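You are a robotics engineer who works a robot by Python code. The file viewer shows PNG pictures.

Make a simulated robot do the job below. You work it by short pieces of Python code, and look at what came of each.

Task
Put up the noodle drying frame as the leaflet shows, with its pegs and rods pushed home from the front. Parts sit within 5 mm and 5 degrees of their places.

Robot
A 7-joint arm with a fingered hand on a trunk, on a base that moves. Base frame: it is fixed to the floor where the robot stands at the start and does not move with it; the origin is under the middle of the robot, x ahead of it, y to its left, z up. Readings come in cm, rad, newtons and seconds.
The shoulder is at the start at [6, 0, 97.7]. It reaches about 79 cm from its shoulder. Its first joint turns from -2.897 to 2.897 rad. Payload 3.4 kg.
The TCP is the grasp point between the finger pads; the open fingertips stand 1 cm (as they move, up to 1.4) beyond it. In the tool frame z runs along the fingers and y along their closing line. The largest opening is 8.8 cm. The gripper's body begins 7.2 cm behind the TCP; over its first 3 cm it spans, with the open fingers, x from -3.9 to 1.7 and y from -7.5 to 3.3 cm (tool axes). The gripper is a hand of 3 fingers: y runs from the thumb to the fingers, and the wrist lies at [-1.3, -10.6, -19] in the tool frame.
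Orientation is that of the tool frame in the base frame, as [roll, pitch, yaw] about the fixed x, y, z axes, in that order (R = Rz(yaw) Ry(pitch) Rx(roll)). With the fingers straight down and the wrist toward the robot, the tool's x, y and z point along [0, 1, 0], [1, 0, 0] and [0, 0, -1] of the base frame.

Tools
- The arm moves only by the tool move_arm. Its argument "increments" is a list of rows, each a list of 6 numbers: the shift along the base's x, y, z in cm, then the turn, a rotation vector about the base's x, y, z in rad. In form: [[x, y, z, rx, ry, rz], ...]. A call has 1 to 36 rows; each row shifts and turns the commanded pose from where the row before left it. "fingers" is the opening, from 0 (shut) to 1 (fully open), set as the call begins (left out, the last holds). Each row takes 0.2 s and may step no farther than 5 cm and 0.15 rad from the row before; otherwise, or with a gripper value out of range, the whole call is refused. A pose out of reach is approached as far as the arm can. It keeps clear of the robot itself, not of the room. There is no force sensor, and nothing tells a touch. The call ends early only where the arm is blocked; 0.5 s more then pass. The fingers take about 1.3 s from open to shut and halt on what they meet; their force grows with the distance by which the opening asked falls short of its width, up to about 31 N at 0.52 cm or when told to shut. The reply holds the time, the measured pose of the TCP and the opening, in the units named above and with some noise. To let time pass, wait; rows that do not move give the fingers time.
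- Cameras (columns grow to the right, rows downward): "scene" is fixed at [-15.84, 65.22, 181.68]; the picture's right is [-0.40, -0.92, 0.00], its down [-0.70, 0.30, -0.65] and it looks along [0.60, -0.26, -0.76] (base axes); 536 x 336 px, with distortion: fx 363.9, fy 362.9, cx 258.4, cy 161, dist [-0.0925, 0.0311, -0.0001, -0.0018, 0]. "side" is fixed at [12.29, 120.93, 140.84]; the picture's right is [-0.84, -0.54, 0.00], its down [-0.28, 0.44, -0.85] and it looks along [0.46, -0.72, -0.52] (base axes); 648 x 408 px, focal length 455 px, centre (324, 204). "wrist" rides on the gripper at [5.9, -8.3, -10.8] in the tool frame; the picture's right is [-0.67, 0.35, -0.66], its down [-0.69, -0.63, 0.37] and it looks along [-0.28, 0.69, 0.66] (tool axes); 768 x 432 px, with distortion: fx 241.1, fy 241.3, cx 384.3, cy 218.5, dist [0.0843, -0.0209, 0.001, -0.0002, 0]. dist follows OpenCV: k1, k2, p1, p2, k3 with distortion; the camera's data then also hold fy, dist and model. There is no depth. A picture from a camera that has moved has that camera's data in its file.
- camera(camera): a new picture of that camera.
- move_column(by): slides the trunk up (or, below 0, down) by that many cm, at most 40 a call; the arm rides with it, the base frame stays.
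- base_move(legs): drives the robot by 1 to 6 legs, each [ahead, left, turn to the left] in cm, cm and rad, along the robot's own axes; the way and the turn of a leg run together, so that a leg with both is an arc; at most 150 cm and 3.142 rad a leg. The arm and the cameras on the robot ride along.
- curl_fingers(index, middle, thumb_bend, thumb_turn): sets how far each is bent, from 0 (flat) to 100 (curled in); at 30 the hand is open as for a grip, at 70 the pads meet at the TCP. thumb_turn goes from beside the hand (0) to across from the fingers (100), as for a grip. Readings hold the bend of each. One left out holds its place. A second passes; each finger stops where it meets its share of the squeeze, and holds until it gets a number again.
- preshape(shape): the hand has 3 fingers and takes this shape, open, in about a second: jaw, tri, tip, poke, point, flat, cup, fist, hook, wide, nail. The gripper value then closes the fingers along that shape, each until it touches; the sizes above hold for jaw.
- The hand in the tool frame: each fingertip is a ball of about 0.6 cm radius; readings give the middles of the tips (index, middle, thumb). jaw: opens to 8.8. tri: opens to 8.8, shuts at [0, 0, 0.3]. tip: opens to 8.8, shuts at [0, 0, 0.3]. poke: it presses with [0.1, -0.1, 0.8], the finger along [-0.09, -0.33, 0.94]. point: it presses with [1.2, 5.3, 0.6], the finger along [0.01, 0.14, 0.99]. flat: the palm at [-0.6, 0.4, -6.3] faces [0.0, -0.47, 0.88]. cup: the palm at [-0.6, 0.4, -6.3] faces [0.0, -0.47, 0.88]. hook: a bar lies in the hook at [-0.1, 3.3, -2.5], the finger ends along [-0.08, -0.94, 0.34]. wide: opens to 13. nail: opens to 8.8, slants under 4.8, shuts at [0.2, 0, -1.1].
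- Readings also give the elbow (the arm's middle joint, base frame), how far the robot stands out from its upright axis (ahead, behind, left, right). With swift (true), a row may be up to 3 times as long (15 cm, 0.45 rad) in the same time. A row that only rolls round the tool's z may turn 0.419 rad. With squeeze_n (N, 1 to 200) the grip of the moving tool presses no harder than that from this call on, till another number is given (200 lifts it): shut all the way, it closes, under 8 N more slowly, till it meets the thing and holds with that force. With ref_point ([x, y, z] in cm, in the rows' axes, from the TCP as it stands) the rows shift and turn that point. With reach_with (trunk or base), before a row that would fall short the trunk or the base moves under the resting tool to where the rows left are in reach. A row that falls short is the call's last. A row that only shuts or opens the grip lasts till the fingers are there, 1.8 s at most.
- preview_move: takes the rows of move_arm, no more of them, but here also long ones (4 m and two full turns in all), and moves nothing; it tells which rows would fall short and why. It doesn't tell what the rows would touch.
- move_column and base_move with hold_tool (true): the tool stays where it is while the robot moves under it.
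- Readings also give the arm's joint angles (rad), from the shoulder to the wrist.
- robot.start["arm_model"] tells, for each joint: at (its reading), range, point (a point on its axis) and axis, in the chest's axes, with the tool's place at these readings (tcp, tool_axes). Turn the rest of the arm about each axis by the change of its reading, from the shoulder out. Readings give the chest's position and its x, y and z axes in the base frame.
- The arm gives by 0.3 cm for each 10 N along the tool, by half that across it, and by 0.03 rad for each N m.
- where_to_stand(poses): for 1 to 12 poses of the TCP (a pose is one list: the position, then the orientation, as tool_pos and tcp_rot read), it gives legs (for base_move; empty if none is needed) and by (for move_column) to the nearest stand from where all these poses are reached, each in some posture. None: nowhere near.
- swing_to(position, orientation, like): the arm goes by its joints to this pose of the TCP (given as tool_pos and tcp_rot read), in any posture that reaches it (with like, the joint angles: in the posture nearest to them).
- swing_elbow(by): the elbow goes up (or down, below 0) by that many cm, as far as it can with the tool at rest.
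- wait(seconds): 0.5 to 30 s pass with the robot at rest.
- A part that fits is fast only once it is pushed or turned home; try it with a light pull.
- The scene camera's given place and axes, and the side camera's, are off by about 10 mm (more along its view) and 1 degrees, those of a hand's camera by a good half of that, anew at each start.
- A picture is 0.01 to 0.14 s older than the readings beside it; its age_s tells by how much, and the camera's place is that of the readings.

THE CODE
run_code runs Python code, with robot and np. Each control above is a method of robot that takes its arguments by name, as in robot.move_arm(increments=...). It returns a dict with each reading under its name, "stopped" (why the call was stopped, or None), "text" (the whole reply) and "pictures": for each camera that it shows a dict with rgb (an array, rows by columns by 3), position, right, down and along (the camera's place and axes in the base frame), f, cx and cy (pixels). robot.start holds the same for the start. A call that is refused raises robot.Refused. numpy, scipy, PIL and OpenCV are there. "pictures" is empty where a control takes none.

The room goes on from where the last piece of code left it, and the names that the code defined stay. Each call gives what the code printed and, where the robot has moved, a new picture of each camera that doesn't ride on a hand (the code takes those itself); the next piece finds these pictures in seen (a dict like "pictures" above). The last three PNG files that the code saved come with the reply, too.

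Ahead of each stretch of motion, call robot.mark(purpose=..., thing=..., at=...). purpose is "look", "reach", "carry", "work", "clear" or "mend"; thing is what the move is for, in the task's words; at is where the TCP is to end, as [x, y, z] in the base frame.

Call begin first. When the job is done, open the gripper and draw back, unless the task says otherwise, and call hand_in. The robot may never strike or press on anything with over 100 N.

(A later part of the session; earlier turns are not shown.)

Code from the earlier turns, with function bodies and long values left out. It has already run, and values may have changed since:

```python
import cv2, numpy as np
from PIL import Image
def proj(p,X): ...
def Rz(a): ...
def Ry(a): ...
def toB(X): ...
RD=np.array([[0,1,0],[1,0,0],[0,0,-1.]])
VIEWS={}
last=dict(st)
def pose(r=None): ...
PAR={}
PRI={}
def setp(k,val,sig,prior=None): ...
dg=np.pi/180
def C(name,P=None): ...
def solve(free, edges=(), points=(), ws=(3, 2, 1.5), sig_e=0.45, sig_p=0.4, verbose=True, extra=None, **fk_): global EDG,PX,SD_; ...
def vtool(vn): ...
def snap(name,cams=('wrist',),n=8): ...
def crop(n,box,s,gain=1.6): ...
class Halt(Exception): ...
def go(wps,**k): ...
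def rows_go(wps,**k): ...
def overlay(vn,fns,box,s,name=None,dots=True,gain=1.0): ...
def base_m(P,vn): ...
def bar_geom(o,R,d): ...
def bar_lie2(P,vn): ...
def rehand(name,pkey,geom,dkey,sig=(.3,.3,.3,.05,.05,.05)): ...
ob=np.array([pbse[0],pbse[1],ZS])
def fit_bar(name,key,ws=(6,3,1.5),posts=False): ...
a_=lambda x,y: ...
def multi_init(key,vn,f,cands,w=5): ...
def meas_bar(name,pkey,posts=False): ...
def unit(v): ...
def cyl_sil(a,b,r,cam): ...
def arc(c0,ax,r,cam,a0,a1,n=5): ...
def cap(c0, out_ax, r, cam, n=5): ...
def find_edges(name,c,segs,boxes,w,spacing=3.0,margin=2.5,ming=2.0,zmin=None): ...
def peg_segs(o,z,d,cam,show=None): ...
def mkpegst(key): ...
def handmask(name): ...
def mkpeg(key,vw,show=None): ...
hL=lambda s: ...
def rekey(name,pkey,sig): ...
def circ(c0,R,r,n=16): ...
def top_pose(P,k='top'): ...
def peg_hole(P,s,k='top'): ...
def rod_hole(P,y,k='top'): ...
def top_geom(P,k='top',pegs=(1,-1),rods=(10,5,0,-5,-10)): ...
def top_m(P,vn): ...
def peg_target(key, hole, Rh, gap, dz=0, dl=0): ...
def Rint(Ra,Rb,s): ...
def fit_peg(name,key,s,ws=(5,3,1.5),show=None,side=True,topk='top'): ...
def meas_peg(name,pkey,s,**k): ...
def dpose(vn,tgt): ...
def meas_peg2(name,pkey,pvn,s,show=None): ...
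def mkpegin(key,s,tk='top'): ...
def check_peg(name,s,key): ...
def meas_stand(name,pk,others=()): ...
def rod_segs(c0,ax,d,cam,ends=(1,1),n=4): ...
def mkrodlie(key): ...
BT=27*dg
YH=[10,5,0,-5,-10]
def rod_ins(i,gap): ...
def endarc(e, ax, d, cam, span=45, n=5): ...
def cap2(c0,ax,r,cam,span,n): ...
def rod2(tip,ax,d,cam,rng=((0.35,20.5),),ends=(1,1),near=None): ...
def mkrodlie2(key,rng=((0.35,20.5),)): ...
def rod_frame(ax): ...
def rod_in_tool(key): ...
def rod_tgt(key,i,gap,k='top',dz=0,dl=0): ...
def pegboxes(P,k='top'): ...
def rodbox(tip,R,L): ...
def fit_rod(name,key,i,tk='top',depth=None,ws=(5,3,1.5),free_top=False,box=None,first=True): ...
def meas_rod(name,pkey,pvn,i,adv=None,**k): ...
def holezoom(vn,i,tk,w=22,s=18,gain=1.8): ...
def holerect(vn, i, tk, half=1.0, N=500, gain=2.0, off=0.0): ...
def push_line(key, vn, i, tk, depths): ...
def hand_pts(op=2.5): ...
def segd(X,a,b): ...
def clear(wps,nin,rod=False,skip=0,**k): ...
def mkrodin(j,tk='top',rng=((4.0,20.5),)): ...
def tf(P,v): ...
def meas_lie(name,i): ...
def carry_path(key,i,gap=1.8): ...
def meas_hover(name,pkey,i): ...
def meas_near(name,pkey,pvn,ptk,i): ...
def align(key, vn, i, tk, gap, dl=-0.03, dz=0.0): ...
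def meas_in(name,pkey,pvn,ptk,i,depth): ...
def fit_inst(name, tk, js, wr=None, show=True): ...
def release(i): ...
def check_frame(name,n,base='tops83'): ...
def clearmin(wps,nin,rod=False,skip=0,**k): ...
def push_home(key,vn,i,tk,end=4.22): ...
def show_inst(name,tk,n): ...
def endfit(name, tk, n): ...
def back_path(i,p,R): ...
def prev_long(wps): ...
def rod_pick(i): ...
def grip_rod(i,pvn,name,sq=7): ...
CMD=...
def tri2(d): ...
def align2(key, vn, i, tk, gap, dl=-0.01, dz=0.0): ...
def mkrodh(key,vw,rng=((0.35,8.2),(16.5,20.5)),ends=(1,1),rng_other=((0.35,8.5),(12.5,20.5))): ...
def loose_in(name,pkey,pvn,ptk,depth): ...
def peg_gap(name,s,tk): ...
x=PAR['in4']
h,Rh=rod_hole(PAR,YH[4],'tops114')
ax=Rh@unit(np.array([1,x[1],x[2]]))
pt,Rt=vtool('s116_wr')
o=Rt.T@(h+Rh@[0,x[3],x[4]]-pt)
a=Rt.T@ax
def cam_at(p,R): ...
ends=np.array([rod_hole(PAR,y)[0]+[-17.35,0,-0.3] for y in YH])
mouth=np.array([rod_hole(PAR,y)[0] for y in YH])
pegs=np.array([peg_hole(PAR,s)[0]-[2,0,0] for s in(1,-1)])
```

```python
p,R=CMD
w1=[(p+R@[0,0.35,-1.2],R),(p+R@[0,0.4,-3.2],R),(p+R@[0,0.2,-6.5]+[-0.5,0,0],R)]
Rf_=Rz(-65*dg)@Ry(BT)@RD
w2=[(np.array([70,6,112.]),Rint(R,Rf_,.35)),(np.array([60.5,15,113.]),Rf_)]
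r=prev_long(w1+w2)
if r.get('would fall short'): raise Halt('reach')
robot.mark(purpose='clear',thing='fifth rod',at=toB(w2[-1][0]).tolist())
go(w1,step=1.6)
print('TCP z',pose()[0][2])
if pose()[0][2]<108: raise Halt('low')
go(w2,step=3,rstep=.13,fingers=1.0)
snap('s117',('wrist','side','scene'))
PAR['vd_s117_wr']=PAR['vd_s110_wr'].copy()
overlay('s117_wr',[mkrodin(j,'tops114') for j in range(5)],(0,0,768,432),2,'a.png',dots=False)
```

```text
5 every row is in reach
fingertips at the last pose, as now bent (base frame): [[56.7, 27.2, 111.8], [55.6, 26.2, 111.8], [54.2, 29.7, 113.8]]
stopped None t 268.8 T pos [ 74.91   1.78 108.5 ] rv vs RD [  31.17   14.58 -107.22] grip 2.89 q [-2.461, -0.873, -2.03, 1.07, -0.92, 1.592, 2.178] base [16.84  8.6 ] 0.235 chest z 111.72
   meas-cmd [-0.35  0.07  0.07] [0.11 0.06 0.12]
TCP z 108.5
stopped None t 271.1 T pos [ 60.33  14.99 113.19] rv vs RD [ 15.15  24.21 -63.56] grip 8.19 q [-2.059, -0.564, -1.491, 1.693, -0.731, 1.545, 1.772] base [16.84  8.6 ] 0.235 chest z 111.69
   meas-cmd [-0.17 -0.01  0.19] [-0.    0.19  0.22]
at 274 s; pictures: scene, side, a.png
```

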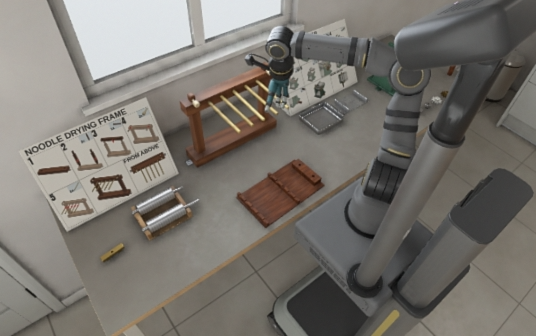

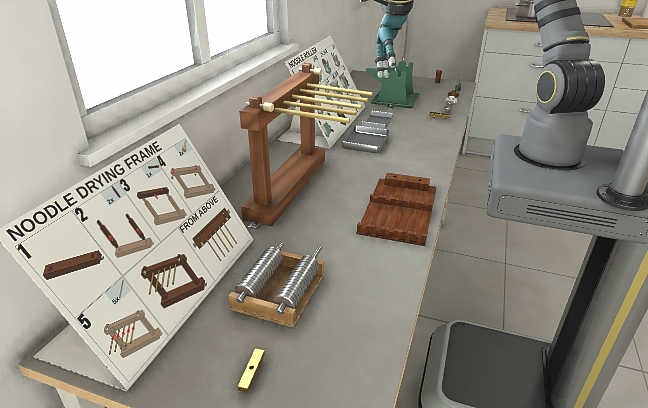

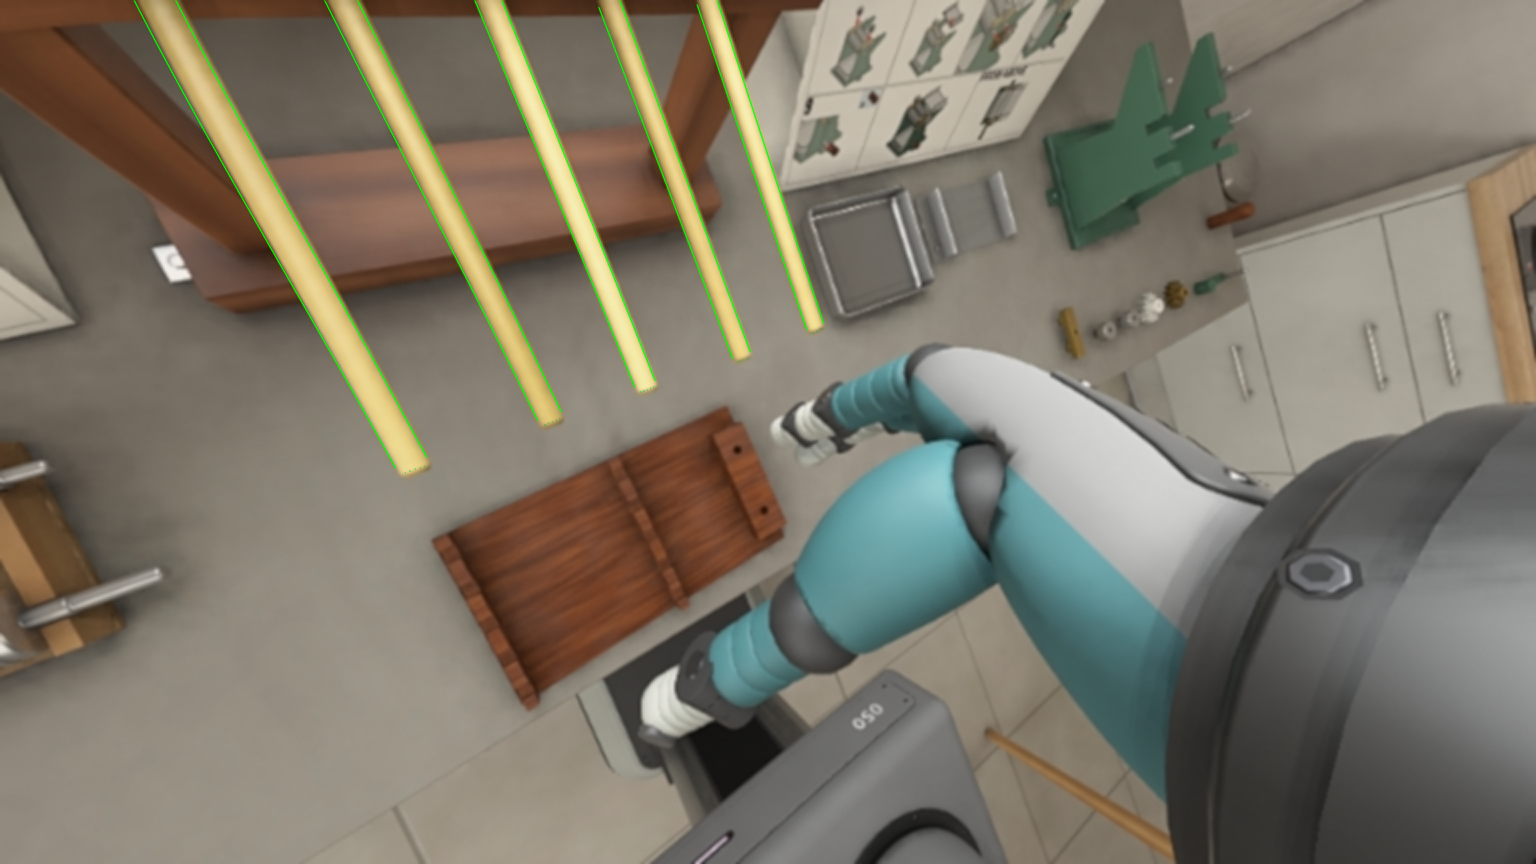

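```python
snap('s118',('wrist','side','scene'))
vn='s118_wr';PAR['vd_'+vn]=PAR['vd_s110_wr'].copy();PRI['vd_'+vn]=(np.array([.15,-.1,0,0,0,0]),np.array([.15,.15,.12,.003,.003,.003]))
setp('tops118',PAR['tops114'],np.array([.3,.06,.04,.002,.02,.02]))
def tf(P,v):
    a,b=top_geom(P,'tops118',pegs=(),rods=());return a,b+pegboxes(P,'tops118')+[(rod_hole(P,y,'tops118')[0]-[9,0,0],np.eye(3),np.array([9,.65,.75])) for y in YH]
fs=[]
for j in range(5):
    PRI[f'in{j}']=(np.array([3.43,0,0.015,0,0]),np.array([.3,.03,.02,.02,.02]));fs.append(mkrodin(j,'tops118',((4,20.5),)))
solve([f'in{j}' for j in range(5)]+['tops118','vd_'+vn],edges=[(v,f) for v in(vn,'s118_si','s118_sc') for f in fs+[tf]],ws=(3,2,1.5),margin=1.0,spacing=3,verbose=2)
for j in range(5):
    x=PAR[f'in{j}'];print(j,'depth %.2f  yaw %.1f droop %.1f deg'%(x[0],np.degrees(x[1]),np.degrees(x[2])))
A=np.vstack([crop('s0_si',(0,0,648,408),1,1.0),crop('s118_si',(0,0,648,408),1,1.0)]);B=np.vstack([cv2.resize(crop(v,(0,0,536,336),1,1.1),(651,408)) for v in('s0_sc','s118_sc')])
Image.fromarray(np.hstack([A,B])).save('a.png')
Image.fromarray(crop('s118_si',(225,50,395,235),6,1.1)).save('b.png')
Image.fromarray(crop('s118_sc',(165,55,300,175),8,1.3)).save('c.png')
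```

```text
s118_wr:in0 n141 0.14; s118_wr:in1 n139 0.35; s118_wr:in2 n135 0.18; s118_wr:in3 n124 0.39; s118_wr:in4 n115 0.67; s118_wr:tf n50 0.10; s118_si:in0 n50 0.19; s118_si:in1 n43 0.20; s118_si:in2 n43 0.20; s118_si:in3 n43 0.18; s118_si:in4 n45 0.19; s118_si:tf n84 0.14; s118_sc:in0 n31 0.37; s118_sc:in1 n29 0.47; s118_sc:in2 n29 0.20; s118_sc:in3 n29 0.40; s118_sc:in4 n27 0.55; s118_sc:tf n89 0.23
in0 [ 3.26  0.01  0.01 -0.01  0.01] +- [0.03 0.   0.01 0.01 0.02]
in1 [ 3.29  0.02  0.01 -0.01  0.  ] +- [0.03 0.   0.01 0.01 0.02]
in2 [ 3.3  -0.01  0.01  0.03 -0.01] +- [0.03 0.   0.01 0.01 0.02]
in3 [ 3.18  0.01  0.01 -0.02  0.  ] +- [0.03 0.   0.01 0.01 0.02]
in4 [ 3.32  0.    0.01 -0.    0.  ] +- [0.03 0.   0.01 0.02 0.02]
tops118 [ 0.2  -0.23 -0.05 -0.07 -0.78 -0.03] +- [0.02 0.02 0.02 0.06 0.26 0.07]
vd_s118_wr [ 0.29 -0.1   0.13  0.05  0.39 -0.09] +- [0.03 0.04 0.05 0.1  0.13 0.08]
0 depth 3.26  yaw 0.8 droop 0.5 deg
1 depth 3.29  yaw 1.1 droop 0.7 deg
2 depth 3.30  yaw -0.7 droop 0.6 deg
3 depth 3.18  yaw 0.4 droop 0.8 deg
4 depth 3.32  yaw 0.2 droop 0.8 deg
at 280 s; pictures: a.png, b.png, c.png
```

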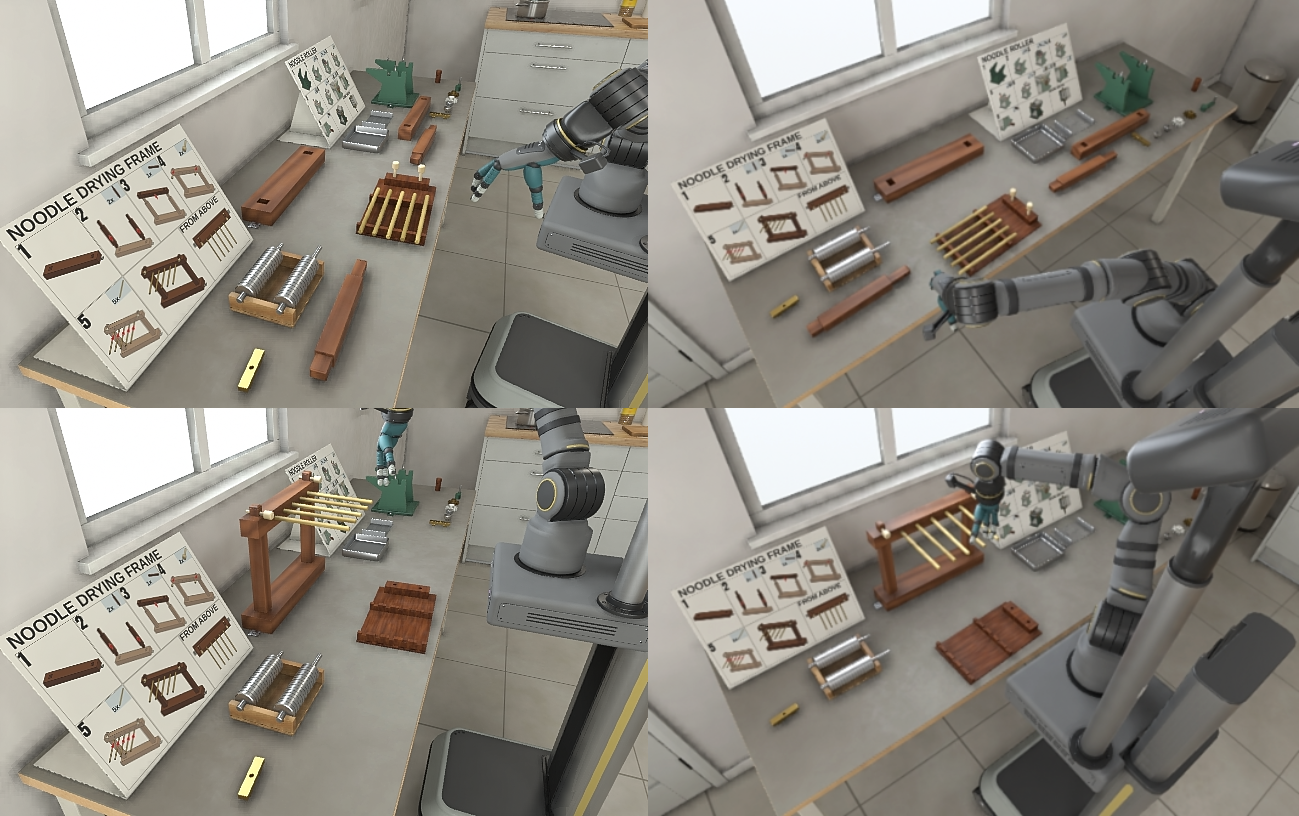

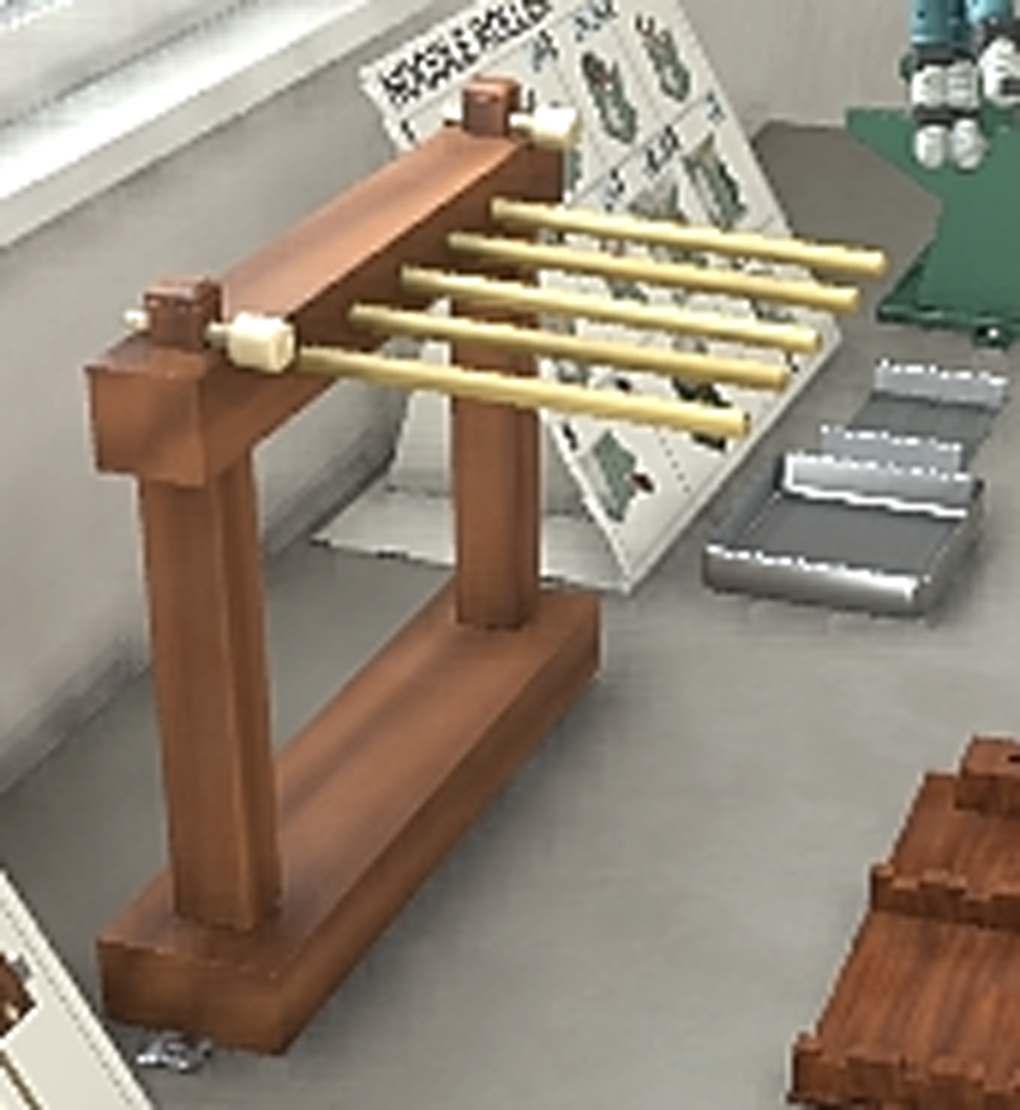

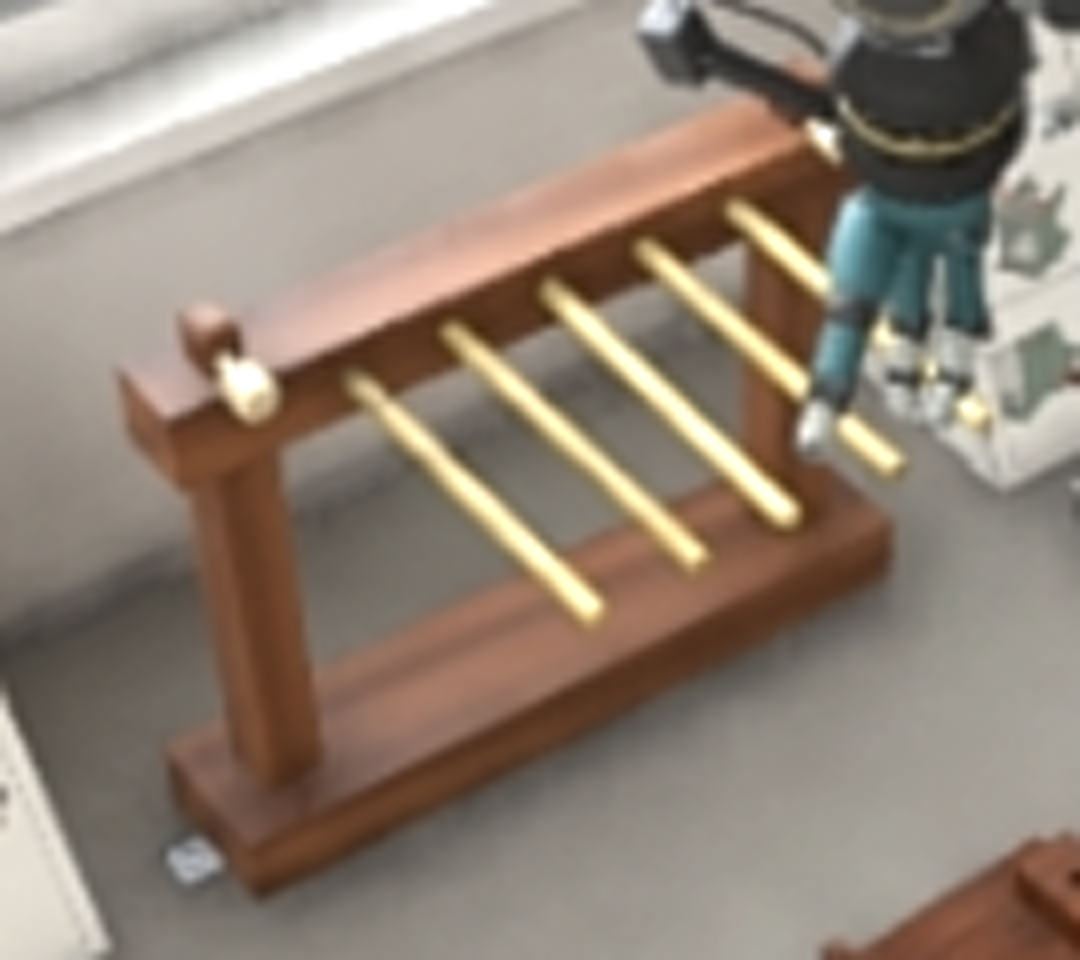

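```python
snap('s119',('wrist','side','scene'))
def dimg(a,b,g=6):
    x=VIEWS[a]['rgb'].astype(float);y=VIEWS[b]['rgb'].astype(float);y*=x.mean()/y.mean();return np.clip(128+g*(y-x),0,255).astype(np.uint8)
Image.fromarray(np.vstack([dimg('s117_wr','s119_wr'),np.pad(dimg('s117_si','s119_si'),((0,0),(0,120),(0,0)))])).resize((1152,1260)).save('a.png')
for nm in('s108','s116','s117','s119'):
    out=[]
    for j in range(4 if nm=='s108' else 5):
        setp(f'in{j}',[3.43,0.005,0.015,0,0],np.array([.3,.02,.02,.02,.02]));f=mkrodin(j,'tops114',((4,7.5),(13,20.5)))
        solve([f'in{j}'],edges=[(nm+'_si',f),(nm+'_sc',f)],ws=(2,1.5),margin=1.0,spacing=2,verbose=False);out.append(PAR[f'in{j}'][0])
    print(nm,np.array(out))
# left peg in the side view, now and just after it was set
print([k for k in VIEWS if k in('s63_si','s64_si','s65_si','s66_si')])
Image.fromarray(np.vstack([np.hstack([crop(v,(238,88,282,122),14,1.0) for v in('s66_si','s119_si')]),np.hstack([crop(v,(290,52,334,86),14,1.0) for v in('s66_si','s119_si')])])).save('b.png')
```

```text
s108 [3.46 3.48 3.46 3.28]
s116 [3.46 3.49 3.46 3.24 3.36]
s117 [3.47 3.48 3.46 3.25 3.42]
s119 [3.46 3.49 3.46 3.25 3.42]
['s63_si', 's64_si', 's65_si', 's66_si']
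at 285 s; pictures: a.png, b.png
```

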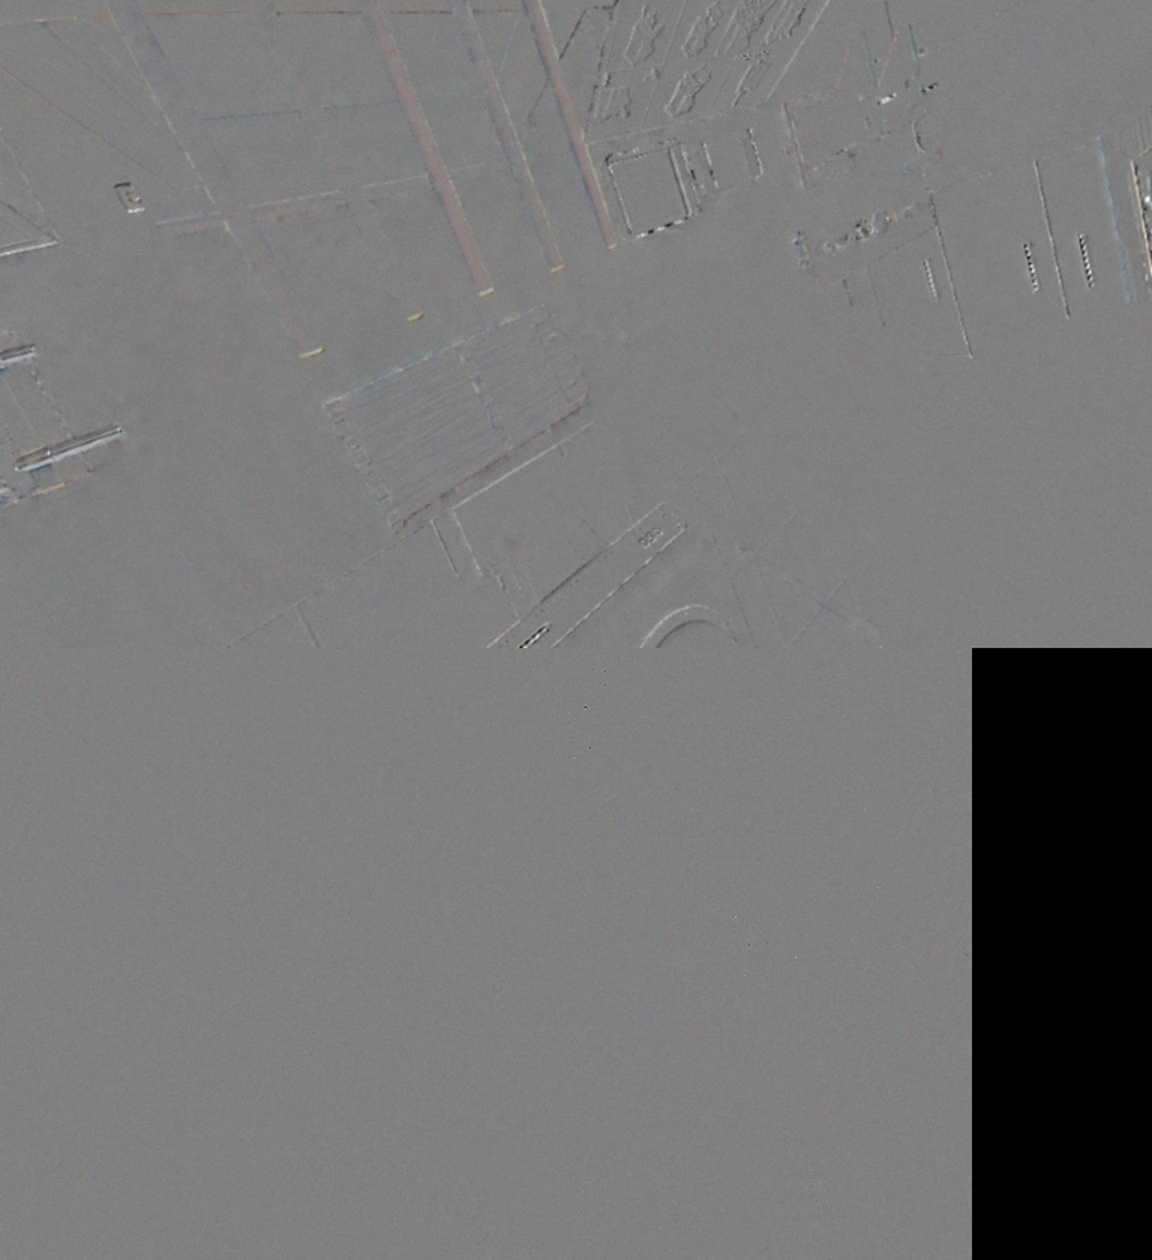

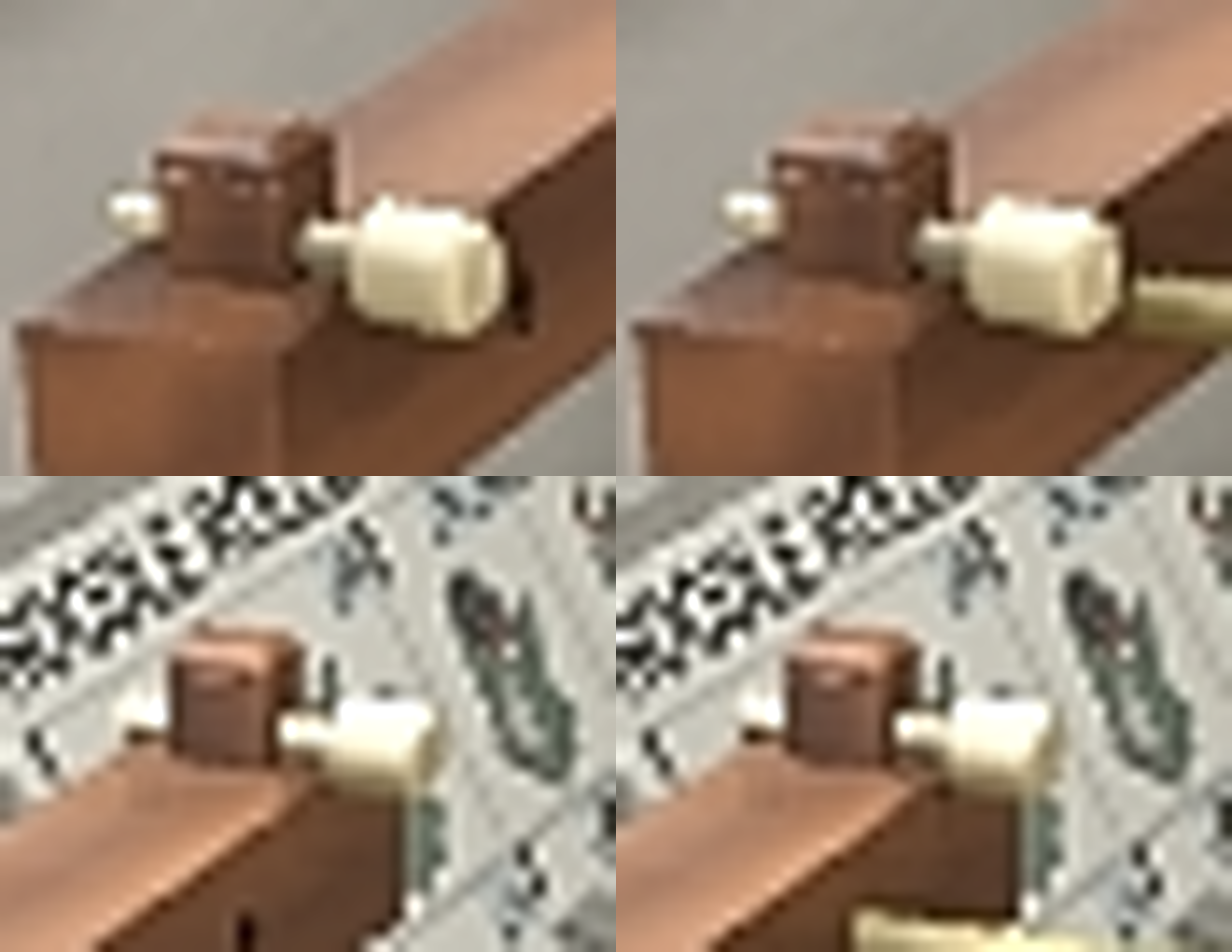

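```python
for nm in('s66','s98','s119'):
    tk='tchk';setp(tk,np.zeros(6),np.array([.5,.5,.1,.01,.02,.02]));n={'s66':0,'s98':3,'s119':5}[nm]
    def tf(P,v):
        a,b=top_geom(P,tk,pegs=(),rods=YH[n:]);return a,b+pegboxes(P,tk)+[(rod_hole(P,y,tk)[0]-[9,0,0],np.eye(3),np.array([9,.65,.75])) for y in YH[:n]]
    solve([tk],edges=[(nm+'_si',tf),(nm+'_sc',tf)],ws=(3,2,1.5),verbose=1)
def basev(P,v):
    a,b=base_m(P,v);return a,b+[(ob+[0,s*15,-10],np.eye(3),np.array([1.8,1.8,10.])) for s in(1,-1)]
def tf2(P,v): return top_geom(P,'tchk',pegs=(),rods=())
Image.fromarray(np.hstack([overlay('s119_si',[basev,tf2],(230,55,345,235),5,dots=False),overlay('s119_sc',[basev,tf2],(170,58,290,170),8,dots=False,gain=1.3)[:900].repeat(1,0) if False else cv2.resize(overlay('s119_sc',[basev,tf2],(170,58,290,170),8,dots=False,gain=1.3),(964,900))])).save('a.png')
```

```text
s66_si:tf n151 0.16; s66_sc:tf n159 0.18
tchk [ 0.1  -0.09 -0.04  0.   -0.29 -0.06] +- [0.03 0.04 0.02 0.08 0.38 0.08]
s98_si:tf n96 0.16; s98_sc:tf n108 0.16
tchk [ 0.11 -0.14 -0.03 -0.02 -0.37 -0.02] +- [0.04 0.05 0.03 0.08 0.4  0.08]
s119_si:tf n62 0.14; s119_sc:tf n73 0.19
tchk [ 0.07 -0.06  0.   -0.01 -0.37 -0.02] +- [0.06 0.07 0.04 0.12 0.42 0.13]
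at 285 s; pictures: a.png
```

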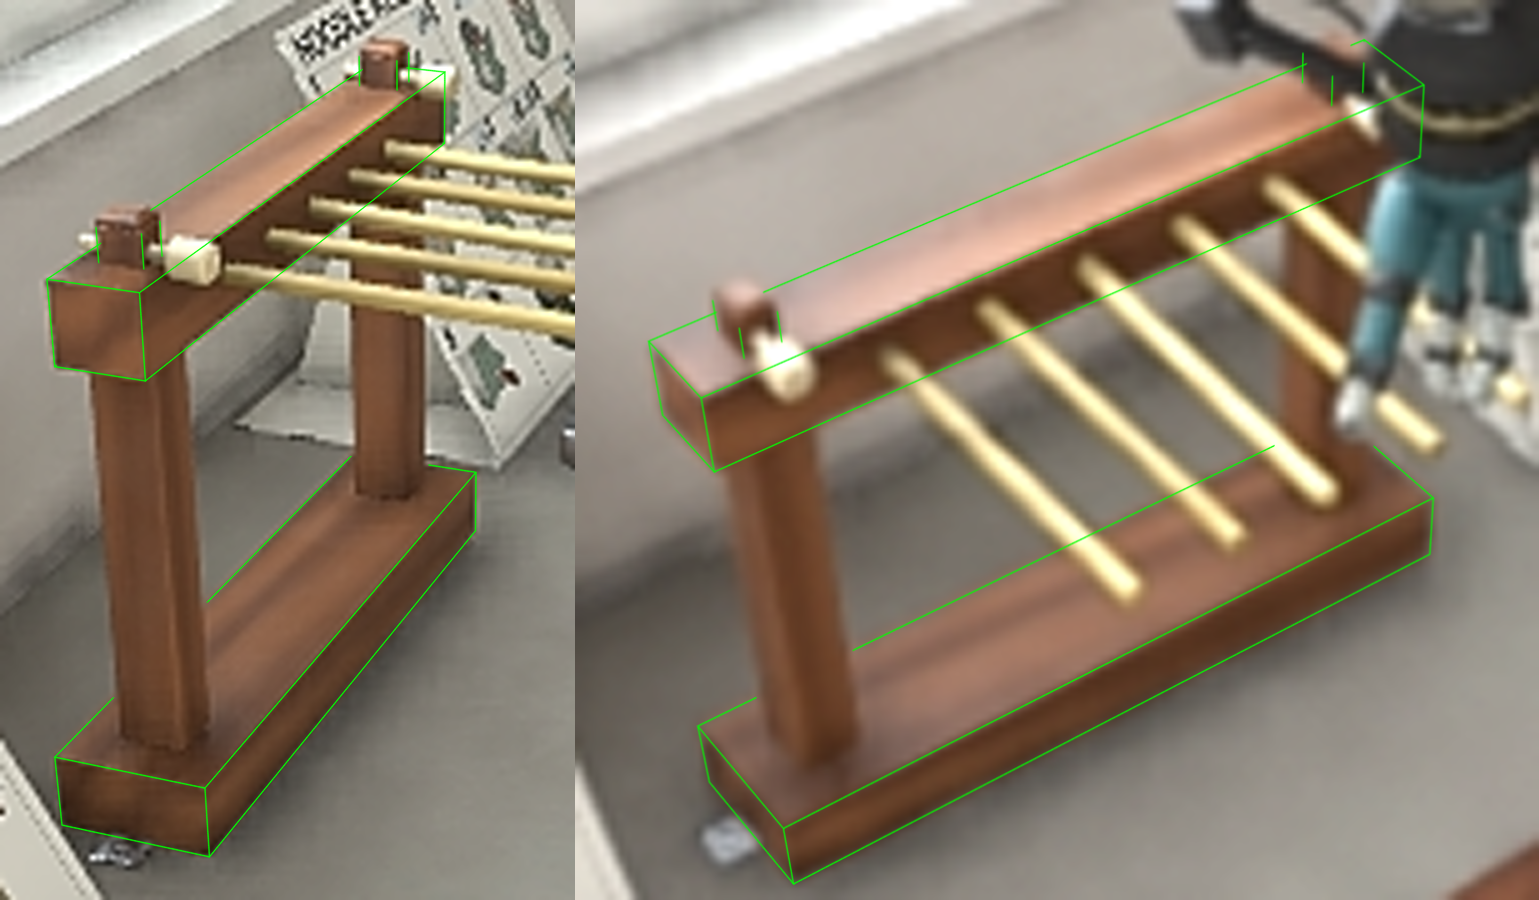

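Request:
hand_in()

```text
Handed in.
```

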